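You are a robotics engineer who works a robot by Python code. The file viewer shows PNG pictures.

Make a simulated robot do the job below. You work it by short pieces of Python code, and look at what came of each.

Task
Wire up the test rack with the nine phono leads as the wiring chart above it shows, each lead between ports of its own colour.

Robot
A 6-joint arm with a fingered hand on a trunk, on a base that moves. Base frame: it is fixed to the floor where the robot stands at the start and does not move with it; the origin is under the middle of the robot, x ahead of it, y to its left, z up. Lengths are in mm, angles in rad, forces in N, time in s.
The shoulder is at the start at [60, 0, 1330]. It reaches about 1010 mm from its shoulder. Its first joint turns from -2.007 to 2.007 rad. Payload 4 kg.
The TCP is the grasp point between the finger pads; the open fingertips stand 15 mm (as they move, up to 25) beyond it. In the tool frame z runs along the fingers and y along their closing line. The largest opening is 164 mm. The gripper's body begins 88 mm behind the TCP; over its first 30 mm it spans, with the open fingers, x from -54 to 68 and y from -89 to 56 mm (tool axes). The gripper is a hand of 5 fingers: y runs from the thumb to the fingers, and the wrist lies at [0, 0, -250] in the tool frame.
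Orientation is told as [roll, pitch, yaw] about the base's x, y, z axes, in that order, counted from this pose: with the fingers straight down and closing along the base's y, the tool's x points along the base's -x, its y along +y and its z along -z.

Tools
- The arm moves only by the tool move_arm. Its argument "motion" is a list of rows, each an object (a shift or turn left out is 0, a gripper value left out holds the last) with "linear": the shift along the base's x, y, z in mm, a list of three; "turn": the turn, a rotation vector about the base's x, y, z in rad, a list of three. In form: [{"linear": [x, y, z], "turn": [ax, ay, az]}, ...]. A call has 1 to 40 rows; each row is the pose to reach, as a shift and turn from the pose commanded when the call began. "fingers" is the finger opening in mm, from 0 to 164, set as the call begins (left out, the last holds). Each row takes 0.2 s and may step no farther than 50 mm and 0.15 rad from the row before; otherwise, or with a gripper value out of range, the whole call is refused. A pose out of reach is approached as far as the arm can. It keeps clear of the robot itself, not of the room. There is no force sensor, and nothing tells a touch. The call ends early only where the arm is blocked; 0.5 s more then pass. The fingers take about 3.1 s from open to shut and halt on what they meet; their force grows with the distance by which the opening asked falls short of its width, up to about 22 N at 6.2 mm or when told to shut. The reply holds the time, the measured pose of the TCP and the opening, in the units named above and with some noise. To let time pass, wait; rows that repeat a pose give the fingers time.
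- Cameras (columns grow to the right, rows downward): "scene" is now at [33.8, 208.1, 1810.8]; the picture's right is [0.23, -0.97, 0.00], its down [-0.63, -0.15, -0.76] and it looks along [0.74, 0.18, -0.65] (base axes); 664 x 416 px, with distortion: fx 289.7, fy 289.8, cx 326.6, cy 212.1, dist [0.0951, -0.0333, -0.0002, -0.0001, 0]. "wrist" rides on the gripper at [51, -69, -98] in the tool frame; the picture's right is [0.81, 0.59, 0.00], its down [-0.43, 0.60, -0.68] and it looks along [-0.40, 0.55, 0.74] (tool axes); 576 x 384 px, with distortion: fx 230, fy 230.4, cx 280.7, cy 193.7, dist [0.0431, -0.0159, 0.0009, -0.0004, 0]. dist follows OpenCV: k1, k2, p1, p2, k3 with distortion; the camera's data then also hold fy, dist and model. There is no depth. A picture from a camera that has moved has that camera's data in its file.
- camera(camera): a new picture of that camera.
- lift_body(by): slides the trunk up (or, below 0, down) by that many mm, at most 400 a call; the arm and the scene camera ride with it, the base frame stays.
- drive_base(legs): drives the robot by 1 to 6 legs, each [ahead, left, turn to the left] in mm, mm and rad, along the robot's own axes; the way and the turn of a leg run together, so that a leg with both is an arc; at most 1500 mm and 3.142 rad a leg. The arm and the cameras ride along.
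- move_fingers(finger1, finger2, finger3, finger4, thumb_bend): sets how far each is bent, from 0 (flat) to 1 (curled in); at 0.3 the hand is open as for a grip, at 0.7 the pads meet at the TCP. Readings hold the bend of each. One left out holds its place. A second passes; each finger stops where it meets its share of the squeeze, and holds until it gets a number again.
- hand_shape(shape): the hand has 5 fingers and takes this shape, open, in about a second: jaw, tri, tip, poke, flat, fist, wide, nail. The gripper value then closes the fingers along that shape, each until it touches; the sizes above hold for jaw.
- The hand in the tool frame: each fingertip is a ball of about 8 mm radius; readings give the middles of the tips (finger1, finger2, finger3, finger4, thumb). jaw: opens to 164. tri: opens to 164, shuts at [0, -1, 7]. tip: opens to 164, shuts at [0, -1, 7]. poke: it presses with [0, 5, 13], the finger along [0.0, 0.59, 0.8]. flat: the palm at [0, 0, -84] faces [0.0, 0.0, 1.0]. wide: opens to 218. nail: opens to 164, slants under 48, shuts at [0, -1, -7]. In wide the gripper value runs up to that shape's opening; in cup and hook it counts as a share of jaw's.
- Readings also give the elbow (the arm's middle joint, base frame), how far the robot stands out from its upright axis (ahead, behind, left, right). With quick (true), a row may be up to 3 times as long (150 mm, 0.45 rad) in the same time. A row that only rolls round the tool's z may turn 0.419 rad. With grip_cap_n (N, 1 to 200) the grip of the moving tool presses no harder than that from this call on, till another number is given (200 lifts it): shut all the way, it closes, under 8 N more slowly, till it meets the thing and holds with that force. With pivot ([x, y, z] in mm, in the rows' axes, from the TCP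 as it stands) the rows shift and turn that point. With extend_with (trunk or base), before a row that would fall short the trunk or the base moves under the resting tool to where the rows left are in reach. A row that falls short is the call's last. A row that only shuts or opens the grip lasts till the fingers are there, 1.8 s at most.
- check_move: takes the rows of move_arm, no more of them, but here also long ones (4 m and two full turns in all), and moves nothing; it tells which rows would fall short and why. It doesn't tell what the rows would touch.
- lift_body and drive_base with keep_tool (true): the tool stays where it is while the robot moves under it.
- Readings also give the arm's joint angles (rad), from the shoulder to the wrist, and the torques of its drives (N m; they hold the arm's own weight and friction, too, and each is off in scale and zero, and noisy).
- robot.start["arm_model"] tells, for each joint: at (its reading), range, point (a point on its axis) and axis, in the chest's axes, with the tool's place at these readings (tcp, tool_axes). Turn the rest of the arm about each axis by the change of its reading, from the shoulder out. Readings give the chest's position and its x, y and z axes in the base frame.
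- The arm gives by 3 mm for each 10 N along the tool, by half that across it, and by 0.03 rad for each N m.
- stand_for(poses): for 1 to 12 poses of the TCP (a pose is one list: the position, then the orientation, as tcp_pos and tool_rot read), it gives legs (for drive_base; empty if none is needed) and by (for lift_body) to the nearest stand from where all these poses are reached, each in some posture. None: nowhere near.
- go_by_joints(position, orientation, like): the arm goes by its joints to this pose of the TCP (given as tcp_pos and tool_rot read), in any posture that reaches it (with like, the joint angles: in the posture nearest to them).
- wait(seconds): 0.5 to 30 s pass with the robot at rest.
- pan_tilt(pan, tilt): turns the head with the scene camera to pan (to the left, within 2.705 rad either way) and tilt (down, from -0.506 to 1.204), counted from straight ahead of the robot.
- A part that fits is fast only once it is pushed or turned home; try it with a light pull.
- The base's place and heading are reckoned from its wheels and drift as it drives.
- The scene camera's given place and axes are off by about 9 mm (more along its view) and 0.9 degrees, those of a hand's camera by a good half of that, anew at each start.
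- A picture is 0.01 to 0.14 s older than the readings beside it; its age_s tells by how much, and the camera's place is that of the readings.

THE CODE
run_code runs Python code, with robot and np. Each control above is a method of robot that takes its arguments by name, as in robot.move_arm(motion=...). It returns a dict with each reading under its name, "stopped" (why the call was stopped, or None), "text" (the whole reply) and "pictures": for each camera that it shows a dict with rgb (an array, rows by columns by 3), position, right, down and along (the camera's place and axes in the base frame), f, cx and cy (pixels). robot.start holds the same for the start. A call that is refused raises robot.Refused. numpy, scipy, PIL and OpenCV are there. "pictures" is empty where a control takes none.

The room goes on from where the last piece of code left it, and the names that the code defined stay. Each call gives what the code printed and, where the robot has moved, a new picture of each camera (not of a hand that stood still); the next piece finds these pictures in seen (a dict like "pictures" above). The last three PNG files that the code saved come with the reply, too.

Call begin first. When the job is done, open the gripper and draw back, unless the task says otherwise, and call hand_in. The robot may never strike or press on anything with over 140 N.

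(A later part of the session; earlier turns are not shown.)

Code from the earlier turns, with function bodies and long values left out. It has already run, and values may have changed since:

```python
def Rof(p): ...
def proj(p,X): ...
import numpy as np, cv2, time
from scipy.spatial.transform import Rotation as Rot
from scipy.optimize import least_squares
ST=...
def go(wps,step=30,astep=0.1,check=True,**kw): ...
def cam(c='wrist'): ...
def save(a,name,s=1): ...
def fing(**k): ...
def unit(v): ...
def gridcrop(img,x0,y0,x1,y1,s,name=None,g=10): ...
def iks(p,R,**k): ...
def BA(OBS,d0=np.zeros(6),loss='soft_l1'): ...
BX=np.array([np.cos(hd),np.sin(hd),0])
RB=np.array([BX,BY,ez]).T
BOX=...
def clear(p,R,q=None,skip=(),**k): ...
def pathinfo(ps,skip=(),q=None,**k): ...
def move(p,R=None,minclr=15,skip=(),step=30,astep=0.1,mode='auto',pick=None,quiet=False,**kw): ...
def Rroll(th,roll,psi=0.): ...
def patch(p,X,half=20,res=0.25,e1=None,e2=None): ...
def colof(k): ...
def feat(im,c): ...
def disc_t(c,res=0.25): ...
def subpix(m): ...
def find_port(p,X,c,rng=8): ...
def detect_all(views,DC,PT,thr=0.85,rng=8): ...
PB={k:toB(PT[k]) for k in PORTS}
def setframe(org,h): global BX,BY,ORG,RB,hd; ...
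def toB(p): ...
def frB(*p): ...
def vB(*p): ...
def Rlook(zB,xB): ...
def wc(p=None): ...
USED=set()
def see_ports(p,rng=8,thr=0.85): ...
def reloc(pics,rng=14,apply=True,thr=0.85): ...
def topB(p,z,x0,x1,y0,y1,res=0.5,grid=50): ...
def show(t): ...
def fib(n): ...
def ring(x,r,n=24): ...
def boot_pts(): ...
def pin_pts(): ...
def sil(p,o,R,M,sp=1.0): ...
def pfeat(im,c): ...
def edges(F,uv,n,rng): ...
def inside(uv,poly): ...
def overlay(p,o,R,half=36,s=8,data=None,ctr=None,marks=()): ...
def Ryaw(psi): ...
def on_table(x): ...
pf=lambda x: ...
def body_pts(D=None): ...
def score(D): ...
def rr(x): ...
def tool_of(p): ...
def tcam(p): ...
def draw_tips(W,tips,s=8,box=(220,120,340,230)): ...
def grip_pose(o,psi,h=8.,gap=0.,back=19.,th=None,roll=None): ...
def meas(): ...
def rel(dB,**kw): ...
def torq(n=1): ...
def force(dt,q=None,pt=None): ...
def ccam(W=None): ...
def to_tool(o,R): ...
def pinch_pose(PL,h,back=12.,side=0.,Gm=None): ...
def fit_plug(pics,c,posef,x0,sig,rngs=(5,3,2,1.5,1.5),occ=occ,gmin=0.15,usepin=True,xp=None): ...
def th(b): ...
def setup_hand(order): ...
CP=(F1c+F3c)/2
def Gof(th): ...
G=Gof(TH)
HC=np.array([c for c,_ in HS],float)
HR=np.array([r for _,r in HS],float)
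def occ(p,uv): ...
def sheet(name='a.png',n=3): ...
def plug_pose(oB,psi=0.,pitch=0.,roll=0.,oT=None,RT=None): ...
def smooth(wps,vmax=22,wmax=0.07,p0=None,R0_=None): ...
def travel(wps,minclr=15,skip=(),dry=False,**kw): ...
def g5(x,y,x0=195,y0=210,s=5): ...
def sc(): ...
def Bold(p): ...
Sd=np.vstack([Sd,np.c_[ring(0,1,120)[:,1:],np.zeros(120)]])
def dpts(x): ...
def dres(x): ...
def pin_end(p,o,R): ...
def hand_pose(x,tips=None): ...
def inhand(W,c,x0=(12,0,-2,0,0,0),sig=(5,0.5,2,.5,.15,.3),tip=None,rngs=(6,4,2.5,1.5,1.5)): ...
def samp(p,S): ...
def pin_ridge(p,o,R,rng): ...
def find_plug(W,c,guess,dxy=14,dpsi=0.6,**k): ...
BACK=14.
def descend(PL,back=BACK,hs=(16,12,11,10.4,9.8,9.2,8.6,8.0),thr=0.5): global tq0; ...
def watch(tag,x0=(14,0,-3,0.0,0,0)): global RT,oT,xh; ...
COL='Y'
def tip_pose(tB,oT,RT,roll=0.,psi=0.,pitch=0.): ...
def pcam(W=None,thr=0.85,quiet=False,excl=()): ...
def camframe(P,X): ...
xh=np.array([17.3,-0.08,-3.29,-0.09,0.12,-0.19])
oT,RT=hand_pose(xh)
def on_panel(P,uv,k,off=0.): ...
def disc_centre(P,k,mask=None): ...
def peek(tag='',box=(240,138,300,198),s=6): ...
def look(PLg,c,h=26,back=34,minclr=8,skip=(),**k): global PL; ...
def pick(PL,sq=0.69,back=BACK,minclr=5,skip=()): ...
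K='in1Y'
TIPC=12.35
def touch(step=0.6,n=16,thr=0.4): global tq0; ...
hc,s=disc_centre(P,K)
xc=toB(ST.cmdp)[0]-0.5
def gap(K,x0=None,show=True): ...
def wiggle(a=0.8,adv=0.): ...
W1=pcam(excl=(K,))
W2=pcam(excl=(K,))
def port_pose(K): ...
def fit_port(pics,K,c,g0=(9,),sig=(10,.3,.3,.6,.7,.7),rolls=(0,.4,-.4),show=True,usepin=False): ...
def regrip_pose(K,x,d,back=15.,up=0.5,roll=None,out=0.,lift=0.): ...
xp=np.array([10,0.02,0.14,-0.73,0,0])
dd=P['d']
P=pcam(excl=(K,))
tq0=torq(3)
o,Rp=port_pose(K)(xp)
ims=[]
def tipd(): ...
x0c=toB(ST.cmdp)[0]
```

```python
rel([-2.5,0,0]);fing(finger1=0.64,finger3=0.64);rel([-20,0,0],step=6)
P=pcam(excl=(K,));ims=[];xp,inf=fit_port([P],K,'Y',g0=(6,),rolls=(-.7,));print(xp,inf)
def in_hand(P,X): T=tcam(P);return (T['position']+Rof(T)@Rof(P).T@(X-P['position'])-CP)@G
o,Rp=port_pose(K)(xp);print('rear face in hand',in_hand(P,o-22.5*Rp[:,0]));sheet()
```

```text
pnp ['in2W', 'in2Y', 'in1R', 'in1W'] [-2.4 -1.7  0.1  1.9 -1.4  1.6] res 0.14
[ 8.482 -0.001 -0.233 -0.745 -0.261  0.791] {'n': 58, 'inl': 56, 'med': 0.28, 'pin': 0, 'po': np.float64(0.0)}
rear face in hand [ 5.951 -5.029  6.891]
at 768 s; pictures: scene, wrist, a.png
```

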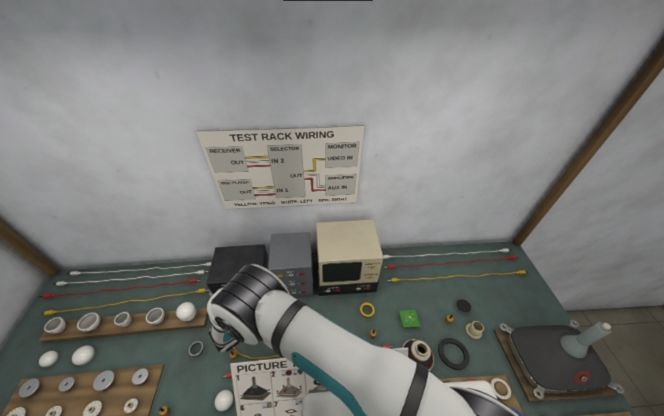

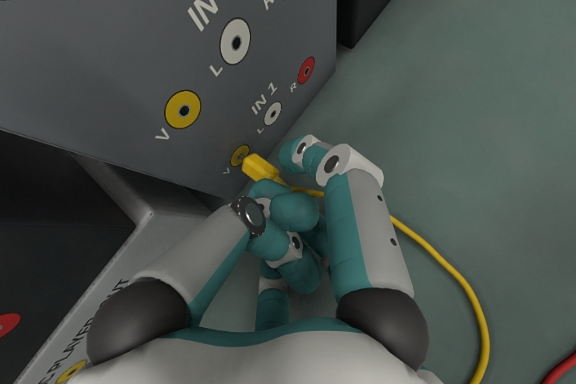

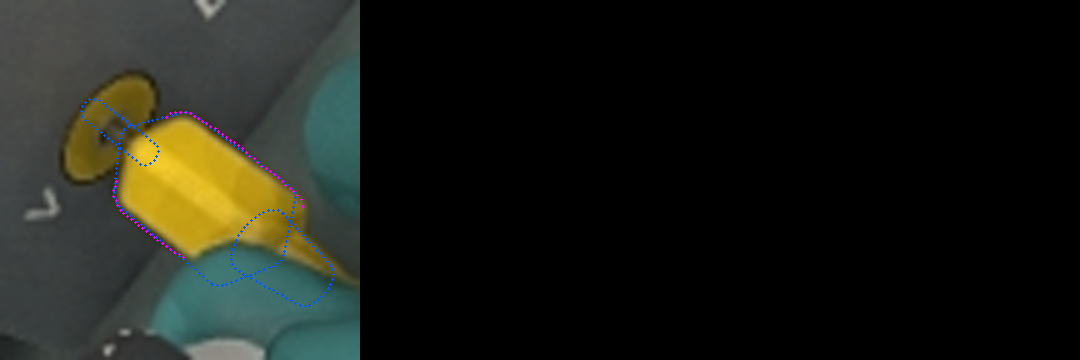

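```python
SIGP=(10,.012,.012,.6,.3,.3)
ims=[];xp,inf=fit_port([P],K,'Y',g0=(6,),rolls=(-.7,),sig=SIGP);print(xp,inf);xp[1:3]=0
move(*regrip_pose(K,xp,P['d'],back=31,up=0.8),minclr=3,step=6);P=pcam(excl=(K,));tq0=torq(3)
o,Rp=port_pose(K)(xp);print('rear face in hand',in_hand(P,o-22.5*Rp[:,0]))
BX0=(225,135,305,215)
def pk(tag): return peek(tag,(230,135,302,207),5)
fing(finger1=0.675,finger3=0.675);fing(finger1=0.705,finger3=0.705);torq();pk('shut')
x0c=toB(ST.cmdp)[0]
for i in range(10):
    rel([1,0,0]);F=force(torq(1)-tq0);pk('%.1f'%(toB(ST.cmdp)[0]-x0c))
    if F[0]<-15 or tipd()<15 or np.abs(F[1:]).max()>7:break
sheet(n=4)
```

```text
[ 6.429  0.009 -0.003 -0.743 -0.256  0.221] {'n': 61, 'inl': 42, 'med': 0.35, 'pin': 0, 'po': np.float64(0.0)}
move [953.9 277.4 805.2] {'err': 0.0, 'step': 0.02, 'clr': (16.8, 'sign', 'arm'), 'q': array([-0.951,  1.422,  1.342, -1.232,  1.033, -0.791])}
pnp ['in2W', 'in2Y', 'in1R', 'in1W'] [-2.9 -1.7  0.2  0.   0.4  1. ] res 0.12
rear face in hand [ 9.04   0.062 -0.875]
shut F [-5.5  1.   1. ] [ 9.  -3.2  7.6 -5.8  8.8  9.6]
1.0 F [-4.9  0.2  0.6] [ 9.  -2.9  6.8 -8.5  9.1  7.5]
2.0 F [-7.1  0.8  1.1] [ 9.4 -1.8  8.7 -4.5  9.4  8.6]
3.0 F [-8.6  0.1  0.3] [ 9.6 -5.2  6.9 -5.7  6.1  6.7]
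4.0 F [-6.6  1.4  2.2] [10.   0.5  7.5 -4.9 11.8  9.1]
5.0 F [-8.2  1.2  1.5] [ 9.2 -1.7  7.9 -4.3  8.9  8.2]
6.0 F [-10.9   1.9   2.8] [ 9.2 -1.7  7.9 -4.3  8.9  8.2]
7.0 F [-13.1   0.9   1.2] [ 8.2 -7.8  6.  -8.7  4.7  6.7]
8.0 F [-14.1   0.1   0.3] [ 7.7 -7.4  6.8 -7.6  3.8  7.5]
9.0 F [-17.    1.2   0.9] [ 7.7 -7.4  6.8 -7.8  5.4  7.4]
at 783 s; pictures: scene, wrist, a.png
```

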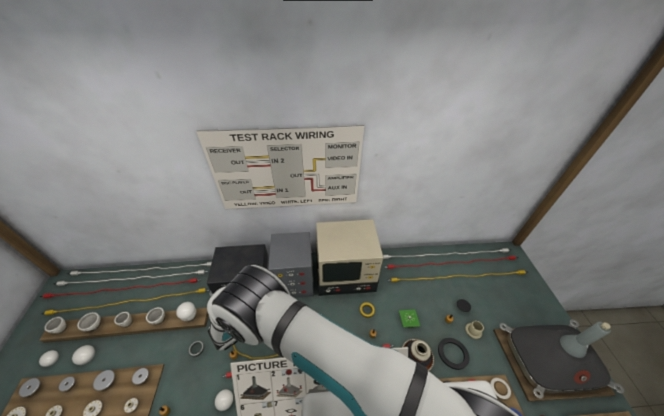

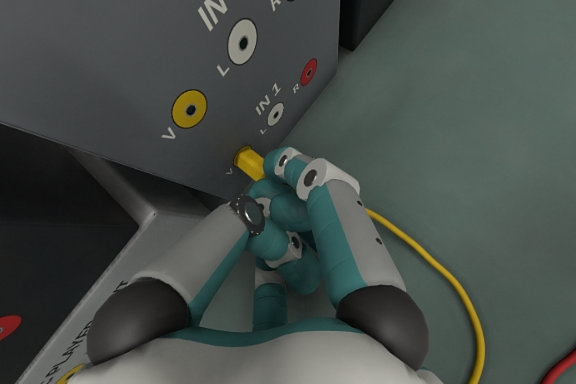

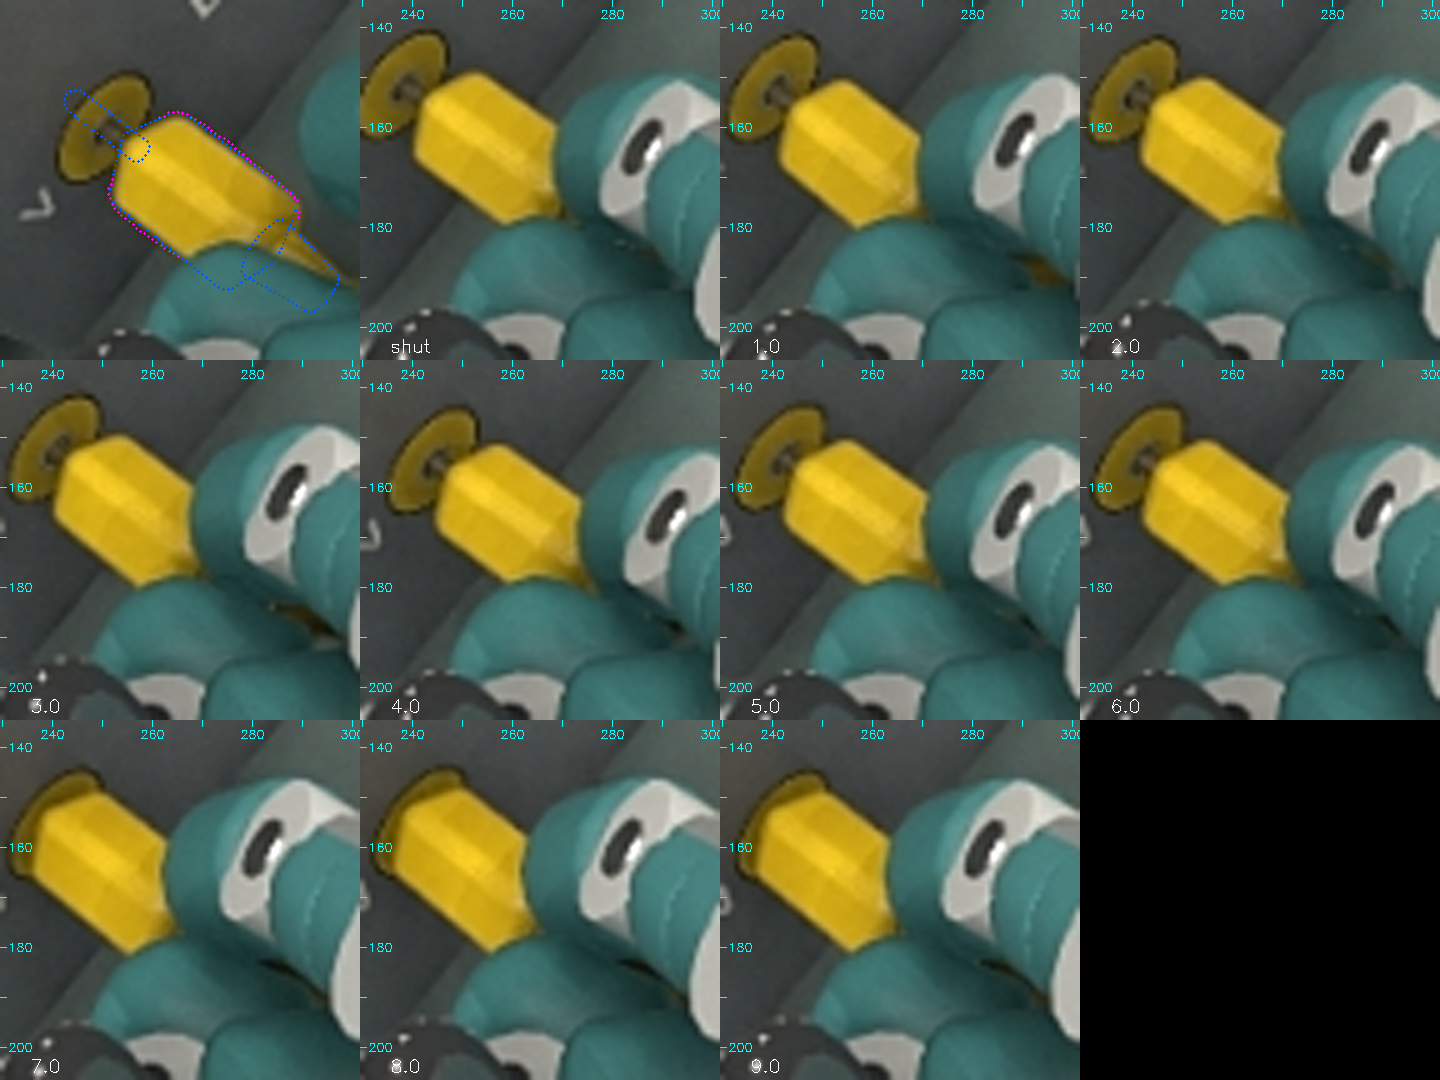

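```python
ims=[]
for dx in (-4,-2,-1.5,-1.5,-1.5):
    rel([dx,0,0]);F=force(torq(1)-tq0);pk('%.1f'%(toB(ST.cmdp)[0]-x0c))
    if F[0]>2.5:break
fing(finger1=0.64,finger3=0.64);rel([-8,0,0],step=6)
P=pcam(excl=(K,));xp,inf=fit_port([P],K,'Y',g0=(1,),rolls=(-.7,),sig=SIGP);print(xp,inf);pk('free');sheet(n=4)
```

```text
5.0 F [-9.3 -0.5 -1. ] [ 7.2 -8.   5.8 -8.2  3.7  7.3]
3.0 F [-6.  -1.7 -1.8] [ 6.9 -8.3  5.6 -7.9  3.5  6.7]
1.5 F [1.2 0.7 0.9] [11.5  1.1  7.8 -1.6 10.6  6.9]
-0.0 F [ 0.9 -0.3  0.2] [ 3.5 -7.2  5.2 -7.1  2.8  4.9]
-1.5 F [ 0.2 -0.1  1.3] [ 3.5 -7.2  5.2 -5.8  3.1  5.3]
pnp ['in2W', 'in2Y', 'in1R', 'in1W'] [-3.5 -1.9  0.6 -0.7 -0.3  0.1] res 0.1
[ 1.675  0.001 -0.004 -0.809 -0.208  0.184] {'n': 58, 'inl': 35, 'med': 0.43, 'pin': 0, 'po': np.float64(0.0)}
free F [0.  0.2 0.2] [ 18.7  -7.3   7.  -12.1  16.4   6. ]
at 790 s; pictures: scene, wrist, a.png
```

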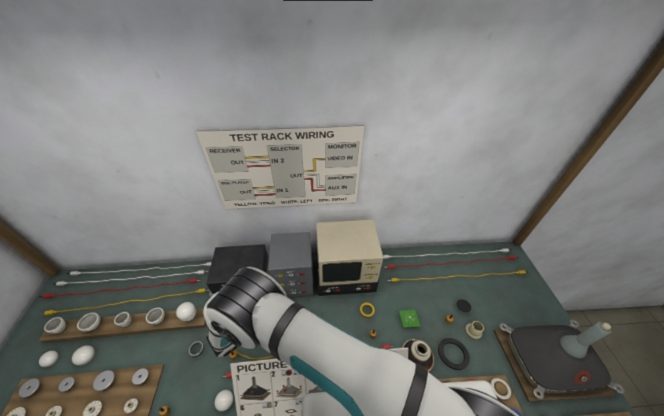

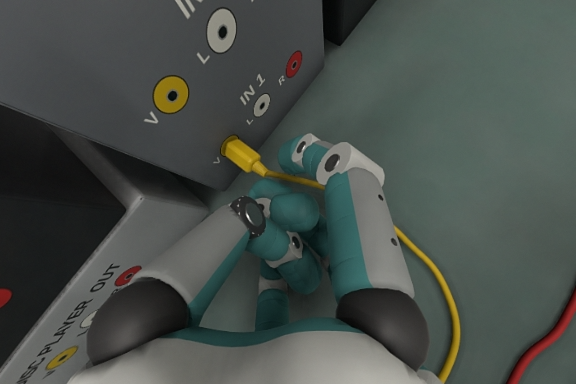

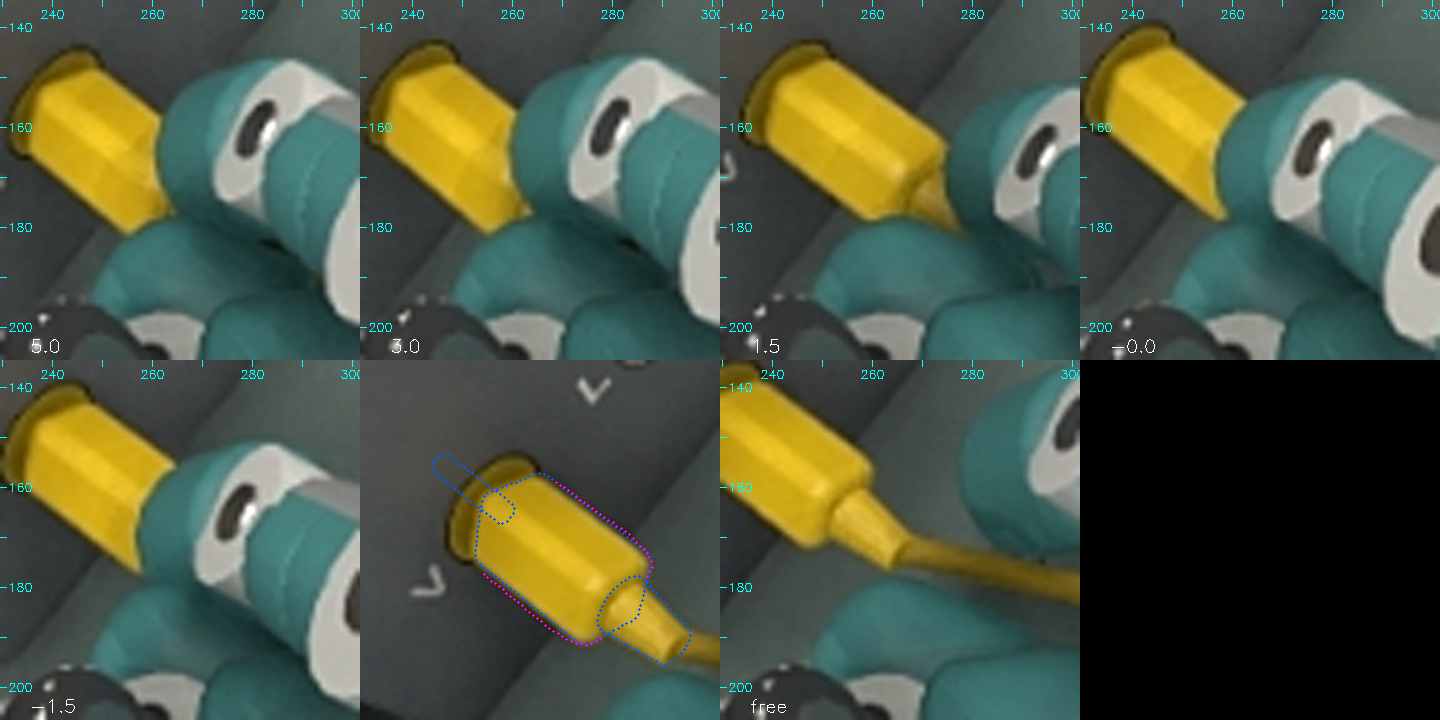

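```python
ims=[];xp=np.array([1.2,0,0,-0.78,0,0])
move(*regrip_pose(K,xp,P['d'],back=17,up=0.5),minclr=2,step=6);tq0=torq(3)
fing(finger1=0.668,finger3=0.668);fing(finger1=0.69,finger3=0.69);torq();pk('shut')
for i in range(8):
    rel([-1,0,0]);F=force(torq(1)-tq0);pk(-i-1)
    if F[0]>3.5:break
rel([2,0,0]);fing(finger1=0.64,finger3=0.64);rel([-24,0,0],step=6)
P=pcam(excl=(K,));xp,inf=fit_port([P],K,'Y',g0=(1,),rolls=(-.7,),sig=SIGP);print(xp,inf);sheet(n=4)
```

```text
move [974.2 277.9 804. ] {'err': 0.0, 'step': 0.04, 'clr': (7.0, 'left', 10), 'q': array([-0.929,  1.468,  1.249, -1.222,  1.07 , -0.871])}
shut F [-3.7  0.2  1. ] [11.6 -3.9  8.2 -8.5  9.7  8.4]
-1 F [-1.7 -0.   0.6] [11.6 -3.9  8.2 -8.5  9.7  8.4]
-2 F [ 1.8 -0.6 -1.1] [10.9 -4.4  7.9 -8.5  9.7  8.4]
-3 F [ 3.  -1.8 -0.8] [11.  -5.9  8.1 -8.4  8.   7.8]
-4 F [ 3.7 -1.6 -0.9] [11.  -5.9  8.1 -8.4  8.   7.8]
pnp ['in2W', 'in2Y', 'in1R', 'in1W'] [-2.2 -0.9 -0.3  0.8 -3.2 -0.1] res 0.14
[ 1.511 -0.006 -0.003 -0.852 -0.023  0.177] {'n': 58, 'inl': 36, 'med': 0.33, 'pin': 0, 'po': np.float64(0.0)}
at 803 s; pictures: scene, wrist, a.png
```

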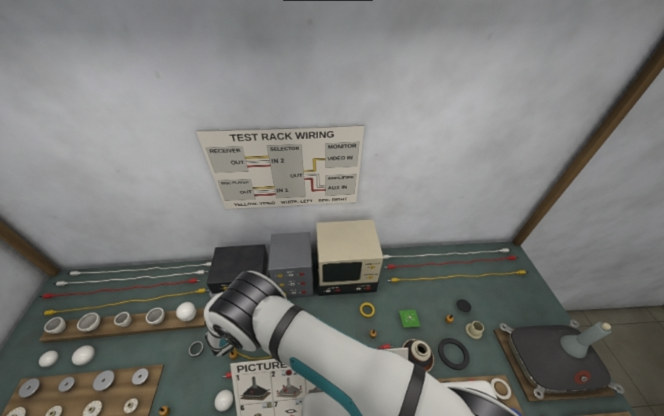

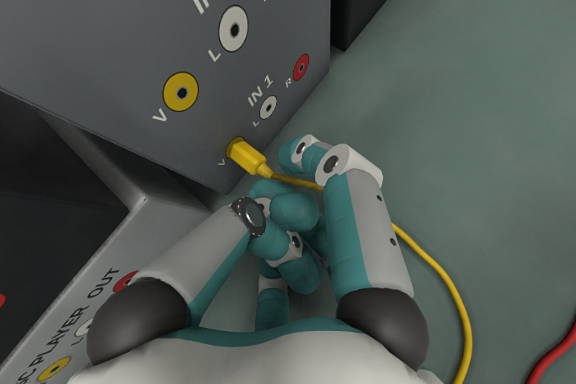

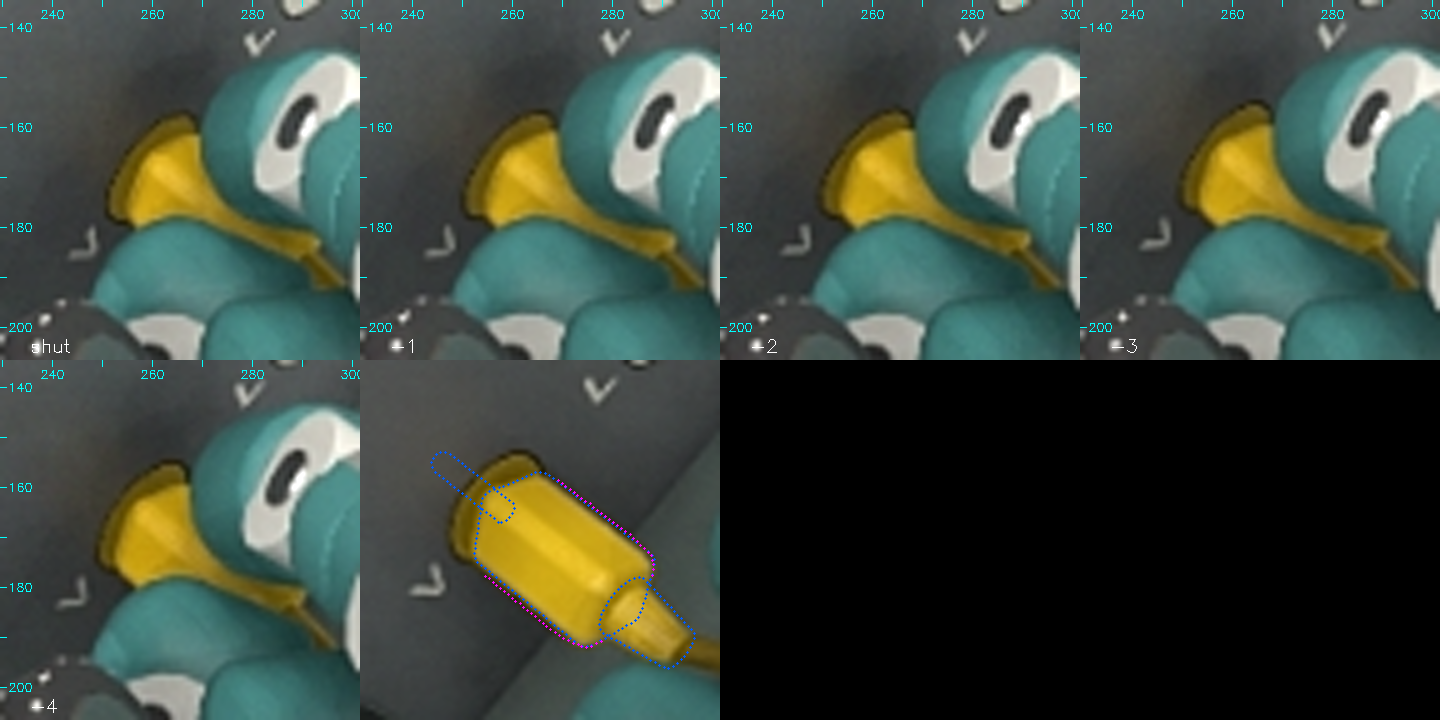

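```python
USED.add('in1Y')
travel([(ST.cmdp+vB(0,0,40),None),plug_pose([950,400,900],0,0),plug_pose([955,500,860],0.1,0)],minclr=8)
ims=[];W=ccam();x,inf,data=find_plug(W,'Y',np.array([966,483,0.25]),usepin=False);print(x,inf);PL=x.copy()
save(topB(W,770,820,1000,370,560,0.3,50),'a.png')
DOME=np.array([919,437,770.])
def dome_clr(p,R,D=None):
    C=toB(p+HC@R.T)-(DOME if D is None else D);S_=Sd*[30,30,26.5]
    d=np.linalg.norm(C[:,None]-S_[None],axis=2).min(1)*np.sign(np.linalg.norm(C/[30,30,26.5],axis=1)-1)-HR;return round(d.min(),1),int(d.argmin())
for b in (14,8,2,-2):print(b,dome_clr(*pinch_pose(PL,10,b)),clear(*pinch_pose(PL,10,b),skip=('table','egg','egg2')))
print(iks(*pinch_pose(PL,10,14)))
```

```text
23 rows {'err': 0.0, 'step': 0.1, 'clr': (12.4, 'sign', 'arm'), 'q': array([-1.037,  1.21 ,  1.359, -1.334,  0.535, -0.393])}
[963.921 482.685   0.038] {'n': 64, 'inl': 51, 'med': 0.36, 'pin': 0, 'po': np.float64(0.0), 's': 0.78}
14 (np.float64(-11.9), 11) (6.0, 'cups', 0)
8 (np.float64(-8.0), 9) (4.5, 'cups', 0)
2 (np.float64(-6.4), 9) (3.5, 'cups', 0)
-2 (np.float64(-5.0), 9) (3.2, 'cups', 0)
[array([-1.022,  1.445,  1.167, -1.372,  0.55 , -0.302]), array([-1.022,  1.445,  1.167,  1.769, -0.55 ,  2.84 ])]
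at 808 s; pictures: scene, wrist, a.png
```

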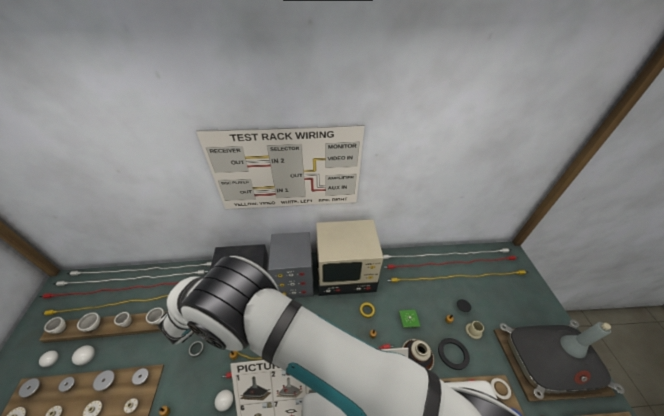

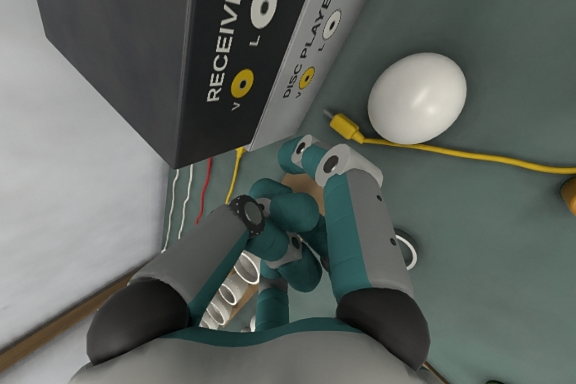

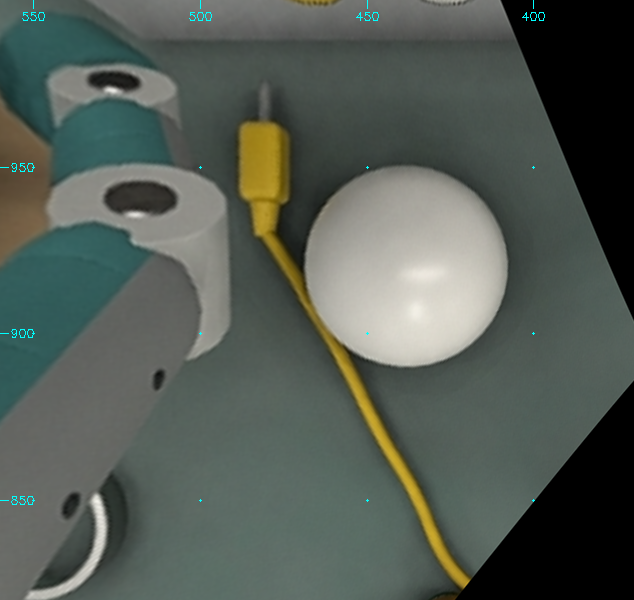

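```python
for psi in (0.04,0.3,0.5,0.7):
    for th_ in (38,30):
        row=[]
        for px in (968,960,950,940):
            p,R=pinch_pose([px,482.7,psi],10.5,0,Gm=Gof(np.radians(th_)));row.append((px,dome_clr(p,R),clear(p,R,skip=('table','egg','egg2'))[:2]))
        print(psi,th_,[(a,float(b[0]),b[1],c) for a,b,c in row])
```

```text
0.04 38 [(968, -3.8, 9, (3.5, 'cups')), (960, -6.7, 9, (3.9, 'cups')), (950, -11.3, 11, (5.7, 'cups')), (940, -15.5, 11, (7.0, 'cups'))]
0.04 30 [(968, 1.9, 9, (5.3, 'cups')), (960, -1.8, 11, (5.3, 'cups')), (950, -8.5, 11, (5.4, 'cups')), (940, -13.6, 11, (6.7, 'cups'))]
0.3 38 [(968, -5.9, 7, (8.8, 'left')), (960, -5.0, 7, (16.8, 'left')), (950, -6.7, 11, (17.3, 'cups')), (940, -13.9, 11, (17.5, 'cups'))]
0.3 30 [(968, -1.3, 7, (2.4, 'left')), (960, -0.9, 7, (10.4, 'left')), (950, -4.5, 11, (16.0, 'cups')), (940, -11.7, 11, (16.0, 'cups'))]
0.5 38 [(968, -13.7, 7, (-1.0, 'left')), (960, -13.7, 7, (7.0, 'left')), (950, -11.6, 7, (17.0, 'left')), (940, -10.7, 11, (25.9, 'knob'))]
0.5 30 [(968, -7.4, 7, (-14.5, 'left')), (960, -7.8, 7, (-6.5, 'left')), (950, -5.6, 7, (3.5, 'left')), (940, -7.0, 11, (13.5, 'left'))]
0.7 38 [(968, -17.5, 7, (-19.2, 'left')), (960, -19.3, 7, (-11.2, 'left')), (950, -17.8, 7, (-1.2, 'left')), (940, -12.9, 7, (8.8, 'left'))]
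0.7 30 [(968, -11.0, 7, (-22.0, 'left')), (960, -12.7, 7, (-22.0, 'left')), (950, -11.8, 7, (-12.9, 'left')), (940, -7.6, 7, (-2.9, 'left'))]
at 808 s; pictures: none, as the robot has not moved
```

```python
G30=Gof(np.radians(30))
move(*pinch_pose([968,483,0.12],45,0,Gm=G30),skip=('table','egg','egg2'),minclr=2)
tq0=torq(2)
for px,hh in [(968,22),(968,15),(968,11.5),(962,11.5),(956,11.5),(950,11.5),(945,11.5),(940,11.5)]:
    go([pinch_pose([px,483,0.12],hh,0,Gm=G30)],step=3);F=force(torq(1)-tq0);print(px,hh,F.round(1))
    if np.linalg.norm(F)>2.5:break
go([pinch_pose([950,484,0.12],12,0,Gm=G30),pinch_pose([950,486,0.12],45,0,Gm=G30)],step=6)
move(*plug_pose([955,500,860],0.1,0),minclr=3,skip=('egg','egg2'))
W=ccam();x,inf,data=find_plug(W,'Y',PL,usepin=False);print(x,inf);PL=x.copy()
save(topB(W,770,820,1000,370,560,0.3,50),'a.png')
```

```text
move [968.7 483.1 812.9] {'err': 0.0, 'step': 0.14, 'clr': (4.8, 'cups', 8), 'q': array([-0.947,  1.341,  1.201, -1.054,  0.436, -0.745])}
968 22 [0.1 0.1 0.2]
968 15 [0.2 0.2 0. ]
968 11.5 [ 0.4  0.  -0.1]
962 11.5 [-0.1  0.1  0.8]
956 11.5 [0.5 0.3 0.4]
950 11.5 [0.3 0.3 0.6]
945 11.5 [0.2 0.4 0.6]
940 11.5 [0.1 0.3 0.7]
move [942.6 498.8 870.9] {'err': 0.0, 'step': 0.14, 'clr': (7.4, 'cups', 8), 'q': array([-1.037,  1.21 ,  1.36 , -1.335,  0.535, -0.393])}
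[963.653 480.564  -0.   ] {'n': 64, 'inl': 57, 'med': 0.26, 'pin': 0, 'po': np.float64(0.0), 's': 0.8}
at 825 s; pictures: scene, wrist, a.png
```

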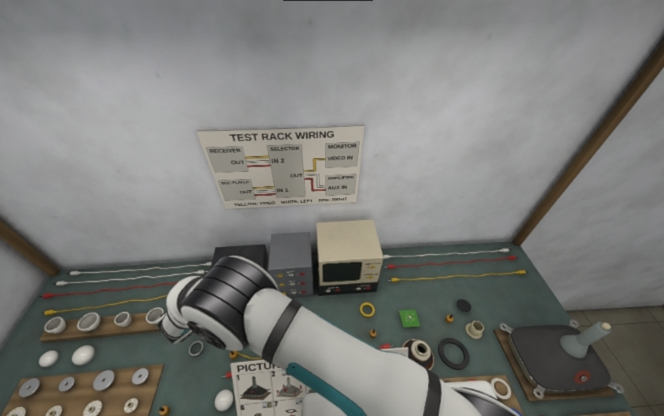

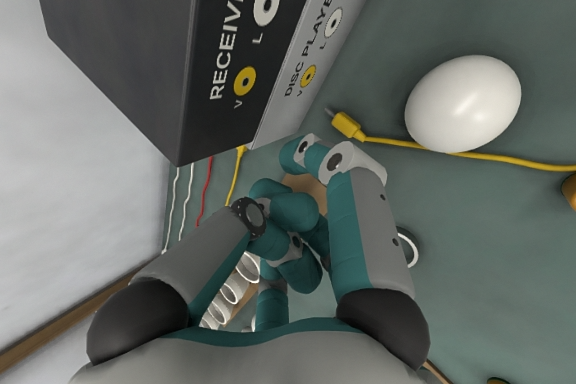

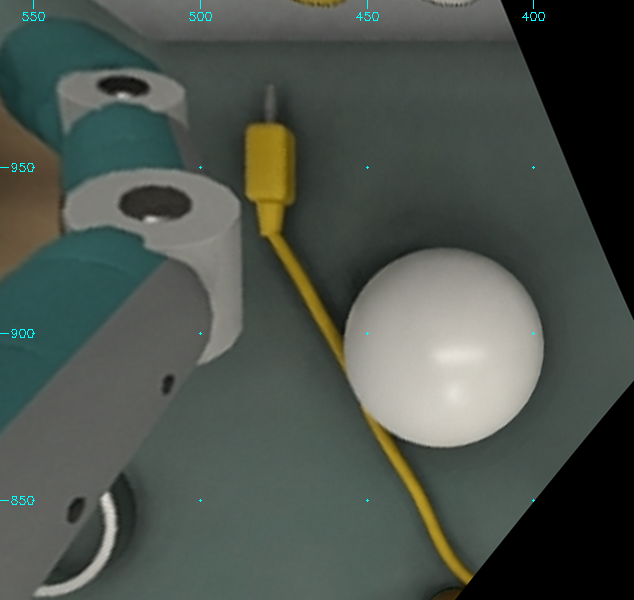

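```python
DOME=np.array([896,427,770.])
def set_dome(x,y):
    global DOME
    DOME=np.array([x,y,770.]);BOX['egg']=((x-20,y-20,700),(x+20,y+20,796));BOX['egg2']=((x-28,y-28,700),(x+28,y+28,783))
set_dome(896,427);EG=('egg','egg2')
def held(tag='held',x0=(14,0,-3.5,0,0,0),tip=None,W=None):
    global xh,oT,RT
    W=cam() if W is None else W;T=tcam(W);tips=ST.tips.copy();T['tips']=tips;pf=lambda x:hand_pose(x,tips)
    best=None
    for dp in (0,-0.15,0.15):
        x,inf,data=fit_plug([T],COL,pf,np.array(x0)+[0,0,0,dp,0,0],(3,0.5,1.2,.25,.1,.2),rngs=(5,3.5,2.5,1.5,1.5),xp=np.array([14,0,-3.5,0,0,-.05]),endpt=True if tip is None else np.array(tip))
        sc_=inf['inl']+inf['pin']
        if best is None or sc_>best[0]:best=(sc_,x,inf,data)
    _,xh,inf,data=best;oT,RT=pf(xh)
    print(tag,'x',xh.round(2),'tip px',proj(T,oT+TIPC*RT[:,0])[0].round(1),inf,'d',round(tipd(),1))
    ims.append(overlay(T,oT,RT,half=30,s=6,data=data[0],ctr=(270,168)))
def to_port(K,minclr=3):
    move(*tip_pose(PB[K]+[-12,0,5],oT,RT),minclr=minclr,step=10,skip=EG,quiet=True)
    P=pcam(quiet=True);t=toB(camframe(P,oT+14*RT[:,0]));rel(PB[K]+[-4.5,0.5,6]-t)
def probe(K):
    global Pc,hc,Fc,xc
    s,Fc=touch(0.6,18,0.4);Pc=pcam(quiet=True);hc,sc_=disc_centre(Pc,K);xc=toB(ST.cmdp)[0]+Fc[0]*0.5
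    T=tcam(Pc);uv,ub=proj(T,[oT+TIPC*RT[:,0],oT]);uv=uv+unit(ub-uv)*0.8*max(0,-Fc[0]-.3)
    off=on_panel(Pc,uv,K,1.65)-hc
    print('disc',(hc-PB[K]).round(1),round(sc_,2),'tip px',uv.round(1),'offset',off.round(1),'model',(toB(camframe(Pc,oT+TIPC*RT[:,0]))-hc).round(1))
    a=gridcrop(np.clip(Pc['rgb']*min(2.5,200/np.percentile(Pc['rgb'][140:180,240:280],97)),0,255).astype(np.uint8),240,140,280,180,9,None,2)
    for m,cl in ((uv,(0,255,0)),(proj(Pc,frB(hc))[0],(0,255,255))):cv2.drawMarker(a,tuple(int(v) for v in (m-[240,140]+.5)*9),cl,cv2.MARKER_CROSS,9,1)
    ims.append(a);return off
ims=[];K='disY';COL='Y';fing(finger1=0.65,finger3=0.65)
x,inf=look(PL,'Y',h=36,back=30,minclr=2,skip=EG)
print(dome_clr(*pinch_pose(PL,10,BACK)))
pick(PL,0.695,minclr=2,skip=EG);held();sheet()
```

```text
plug [964.95 483.46  -0.05] {'n': 34, 'inl': 30, 'med': 0.18, 'pin': 0, 'po': np.float64(0.0), 's': 0.24}
(np.float64(0.6), 9)
touch at 9.8 [ 0.4 -0.4  2. ]
down F [ 0.4 -0.4  2. ] [ 16.9  -6.4   5.9 -10.9  15.4   5.7]
shut F [-0.2  0.9  4. ] [11.8 -3.9  8.7 -7.1 10.   8.8]
up F [-0.  -0.1  0. ] [11.6 -5.2  8.5 -6.8 11.9  7.8]
held x [11.6   0.28 -1.11 -0.35  0.1  -0.26] tip px [264.5 160.2] {'n': 10, 'inl': 10, 'med': 0.15, 'pin': 6, 'po': np.float64(0.04)} d 25.1
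at 840 s; pictures: scene, wrist, a.png
```

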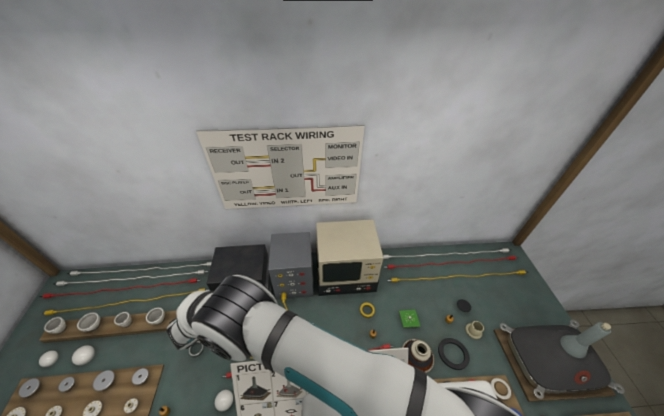

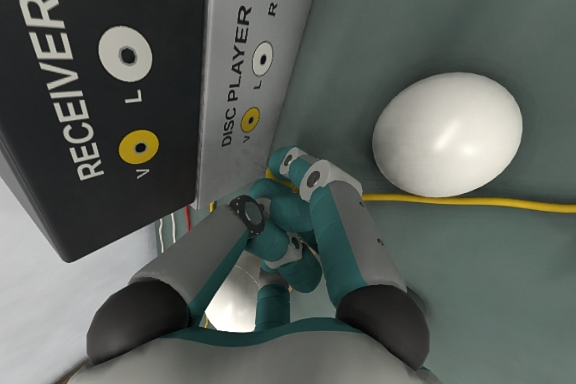

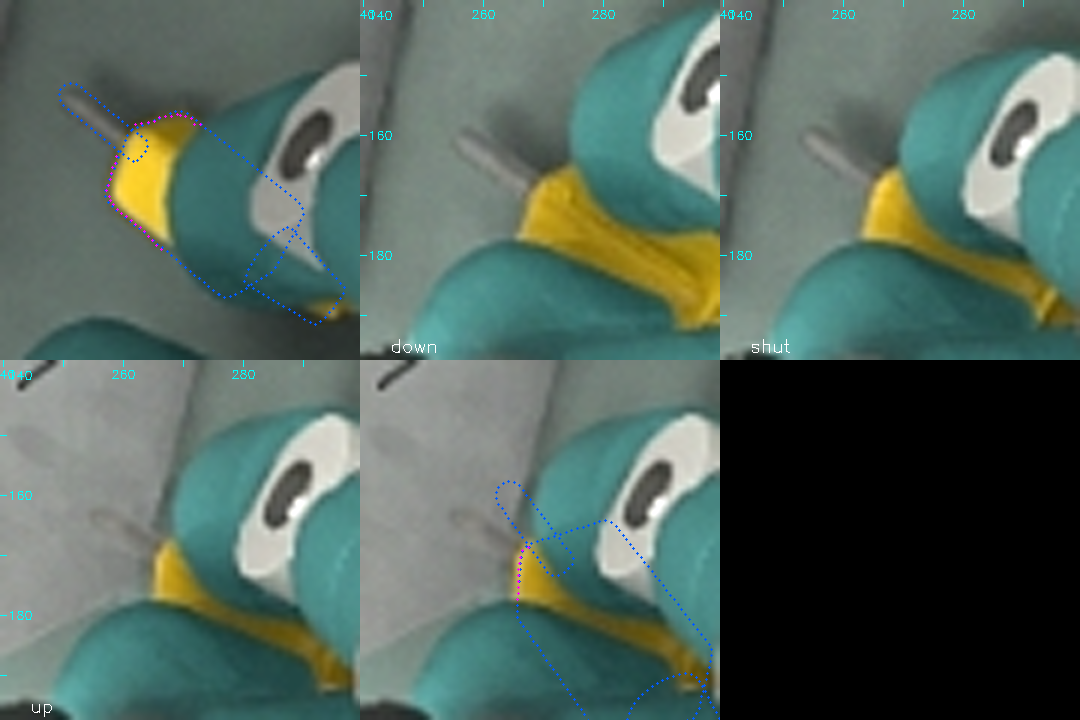

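```python
ims=[]
rel([-5,0,105],step=12);held()
rel([0,-80,0],step=12);held()
sheet()
```

```text
held x [17.22 -0.02 -3.24 -0.18  0.21  0.03] tip px [255.1 163. ] {'n': 10, 'inl': 9, 'med': 0.18, 'pin': 13, 'po': np.float64(0.0)} d 25.1
held x [15.8   0.37 -2.26 -0.49  0.01  0.35] tip px [264.6 163. ] {'n': 11, 'inl': 7, 'med': 0.27, 'pin': 13, 'po': np.float64(-0.11)} d 25.1
at 844 s; pictures: scene, wrist, a.png
```

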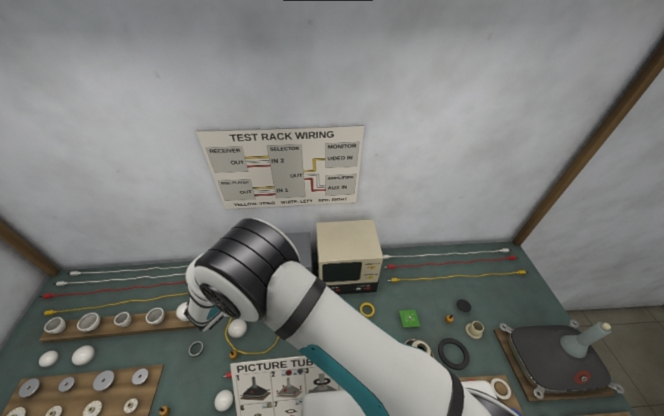

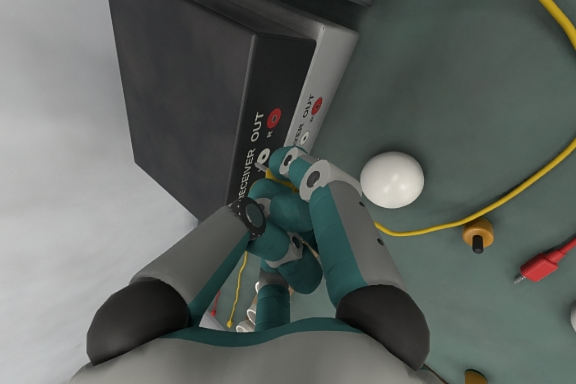

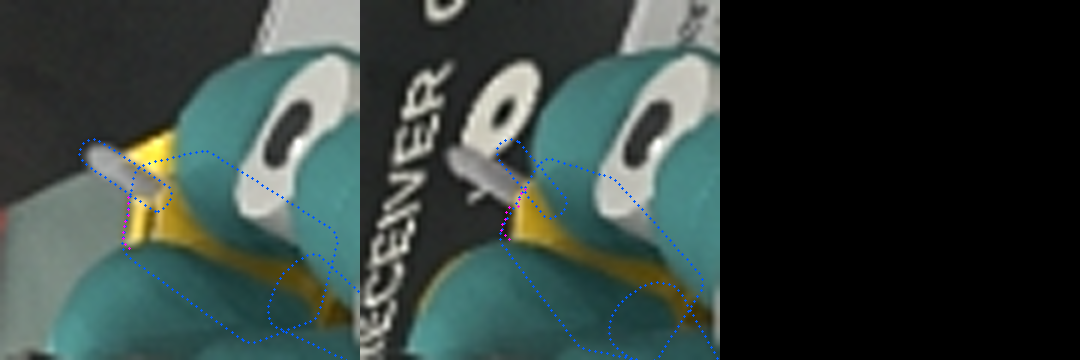

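```python
ims=[]
def manual(tip,base,W=None,tag='manual'):
    """pose in the hand from the pin's end and one more point on its axis, and the body's outline"""
    global xh,oT,RT
    W=cam() if W is None else W;T=tcam(W);tips=ST.tips.copy();T['tips']=tips;pf=lambda x:hand_pose(x,tips)
    tip=np.array(tip,float);d=unit(np.array(base)-tip);n=np.array([-d[1],d[0]]);xp=np.array([14,0,-3.5,0,0,-.05]);sg=np.array([3,.5,1.2,.2,.1,.2])
    def res(x):
        o,R=pf(x);a,b=proj(T,[o+13.6*R[:,0],o+2*R[:,0]]);return np.r_[(a-tip)/.3,(b-tip)@n/.4,(x-xp)/sg]
    x=least_squares(res,xp).x
    x2,inf,data=fit_plug([T],COL,pf,x,sg,rngs=(3,2,1.5),xp=xp,endpt=tip,usepin=False)
    xh=x2 if abs(res(x2)[2])<2.5 else x;oT,RT=pf(xh);print(tag,x.round(2),x2.round(2),inf,'tip px',proj(T,oT+TIPC*RT[:,0])[0].round(1))
    ims.append(overlay(T,oT,RT,half=30,s=6,data=data[0],ctr=(270,168)))
move(*plug_pose([960,440,830],0,0),minclr=3,skip=EG,quiet=True,step=12)
peek();manual((254.9,162.5),(266,170.5))
to_port(K);off=probe(K);sheet()
```

```text
 F [-1.   0.4  2.1] [11.6 -5.2  8.5 -6.8 11.9  7.8]
manual [11.62  0.17 -3.02 -0.02  0.07  0.04] [11.52  0.07 -3.44  0.    0.08 -0.05] {'n': 5, 'inl': 5, 'med': 0.07, 'pin': 0, 'po': np.float64(0.0)} tip px [256.2 163.4]
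contact after 3.0 [-0.73 -0.09  0.2 ]
disc [ 0.  -0.5  0.3] 0.9 tip px [256.5 163.6] offset [-1.6  1.4  2.2] model [-2.6 -0.   4. ]
at 855 s; pictures: scene, wrist, a.png
```

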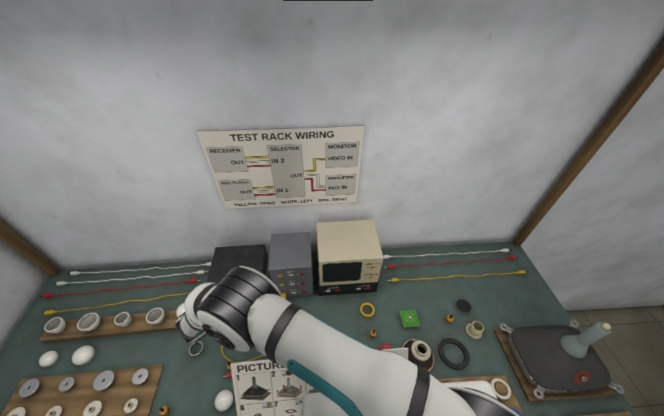

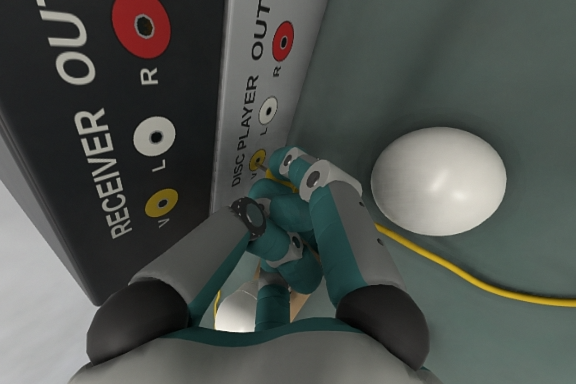

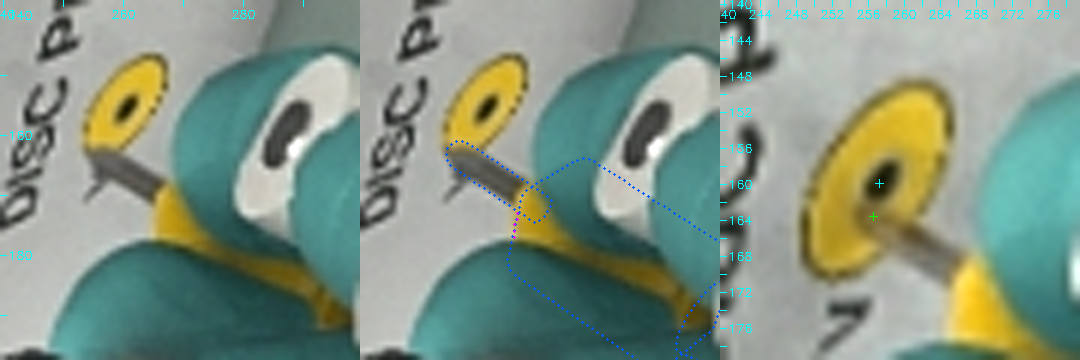

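```python
def start_pin(off,dmax=9.5,fmax=3.3):
    global tq0
    rel([-2,0,0]);rel([0,-off[1],-off[2]]);tq0=torq(3);log=[];hi=0
    for i in range(24):
        d=toB(ST.cmdp)[0]-xc
        if d<1.5: rel([1.2,0,0])
        else: wiggle(0.9,1.0 if F[0]>-2 else 0.5 if F[0]>-fmax else 0)
        F=force(torq(1)-tq0);d=toB(ST.cmdp)[0]-xc;log.append('%.1f:%s'%(d,F.round(1)))
        if tipd()<20.5 or np.abs(F[1:]).max()>3.5: print('SLIP?');break
        lat=np.array([F[1]+0.0*F[0],F[2]+0.25*F[0]])
        if d>0 and np.abs(lat).max()>0.6: rel([0,*np.clip(lat*0.4,-.6,.6)])
        if d<2.2 and F[0]<-1.5: print('MISSED?');break
        hi=hi+1 if F[0]<-fmax else 0
        if hi>=2 or d>=dmax:break
        if i%3==2:peek(round(d,1))
    print(' '.join(log));peek(round(d,1));return d,F
ims=[];start_pin(off+[0,0,-0.2]);sheet()
```

```text
2.0 F [-0.3 -0.   0.2] [11.6 -5.2  8.5 -7.4 11.3  7.6]
SLIP?
-0.4:[ 0.1 -0.  -0.1] 0.8:[-0.1 -0.1 -0.2] 2.0:[-0.3 -0.   0.2] 3.0:[-0.3  0.6  0.5] 4.0:[-0.3 -0.1  0.1]
4.0 F [-0.3 -0.1  0.1] [10.8 -1.4  7.1 -2.5 13.3  7.9]
at 866 s; pictures: scene, wrist, a.png
```

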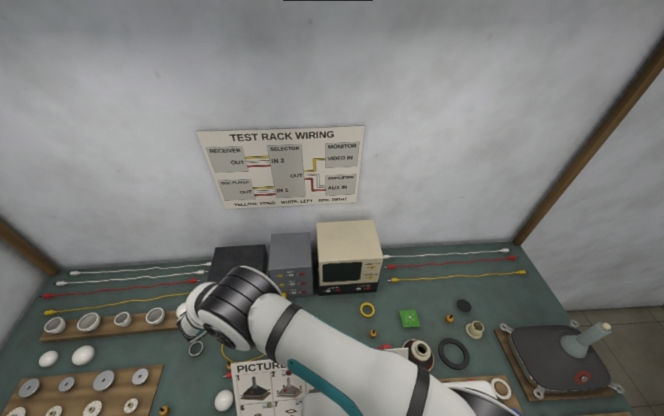

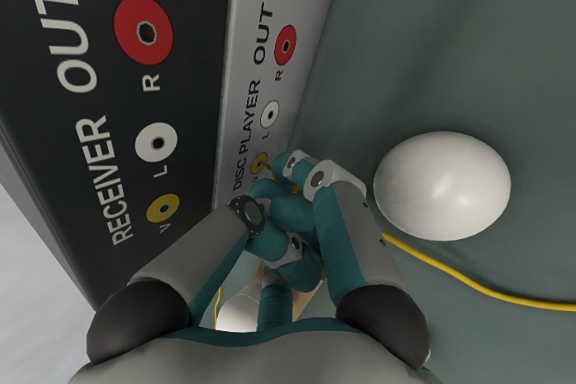

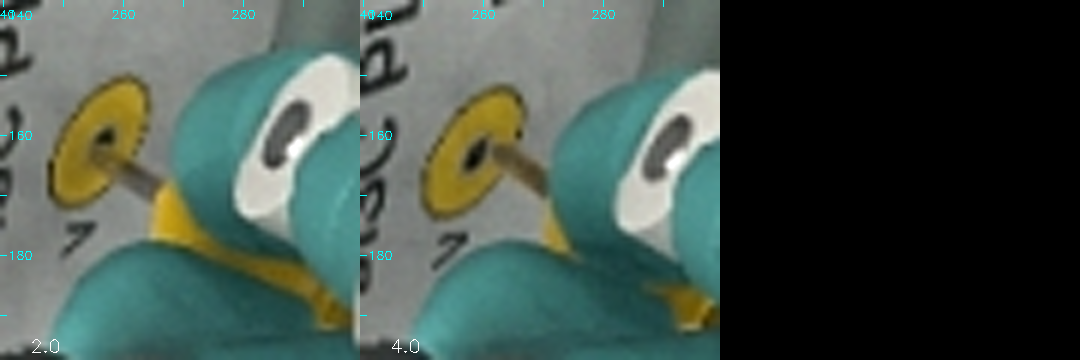

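```python
ims=[];rel([-8,0,0],step=4);peek('back')
go([pinch_pose([958,495,0],30,12),pinch_pose([958,495,0],15,12)],step=6);peek('low')
fing(finger1=0.67,finger3=0.67);fing(finger1=0.65,finger3=0.65);peek('open')
go([pinch_pose([958,495,0],30,12)],step=6)
x,inf=look(np.array([958,495,0.]),'Y',h=22,back=42,minclr=-3,skip=EG);sheet()
```

```text
back F [-0.2  0.2 -0.1] [10.8 -1.4  7.1 -2.5 13.3  7.9]
low F [ 0.5 -0.4 -0.9] [10.8 -1.4  7.1 -2.5 13.3  7.9]
open F [ 1.3 -2.9  0.6] [16.8 -5.6  6.8 -9.6 15.2  5.8]
Traceback (most recent call last):
  File "code106", line 6, in <module>
    x,inf=look(np.array([958,495,0.]),'Y',h=22,back=42,minclr=-3,skip=EG);sheet()
          ~~~~^^^^^^^^^^^^^^^^^^^^^^^^^^^^^^^^^^^^^^^^^^^^^^^^^^^^^^^^^^^
  File "code83", line 4, in look
    move(*pinch_pose(PLg,h,back),skip=('table',)+skip,minclr=minclr,quiet=True,step=20)
    ~~~~^^^^^^^^^^^^^^^^^^^^^^^^^^^^^^^^^^^^^^^^^^^^^^^^^^^^^^^^^^^^^^^^^^^^^^^^^^^^^^^
RuntimeError: refused {'err': 0.0, 'step': 0.04, 'clr': (-6.1, 'cups', 8), 'q': array([-1.086,  1.407,  1.209, -1.308,  0.599, -0.274])}
at 873 s; pictures: scene, wrist
```

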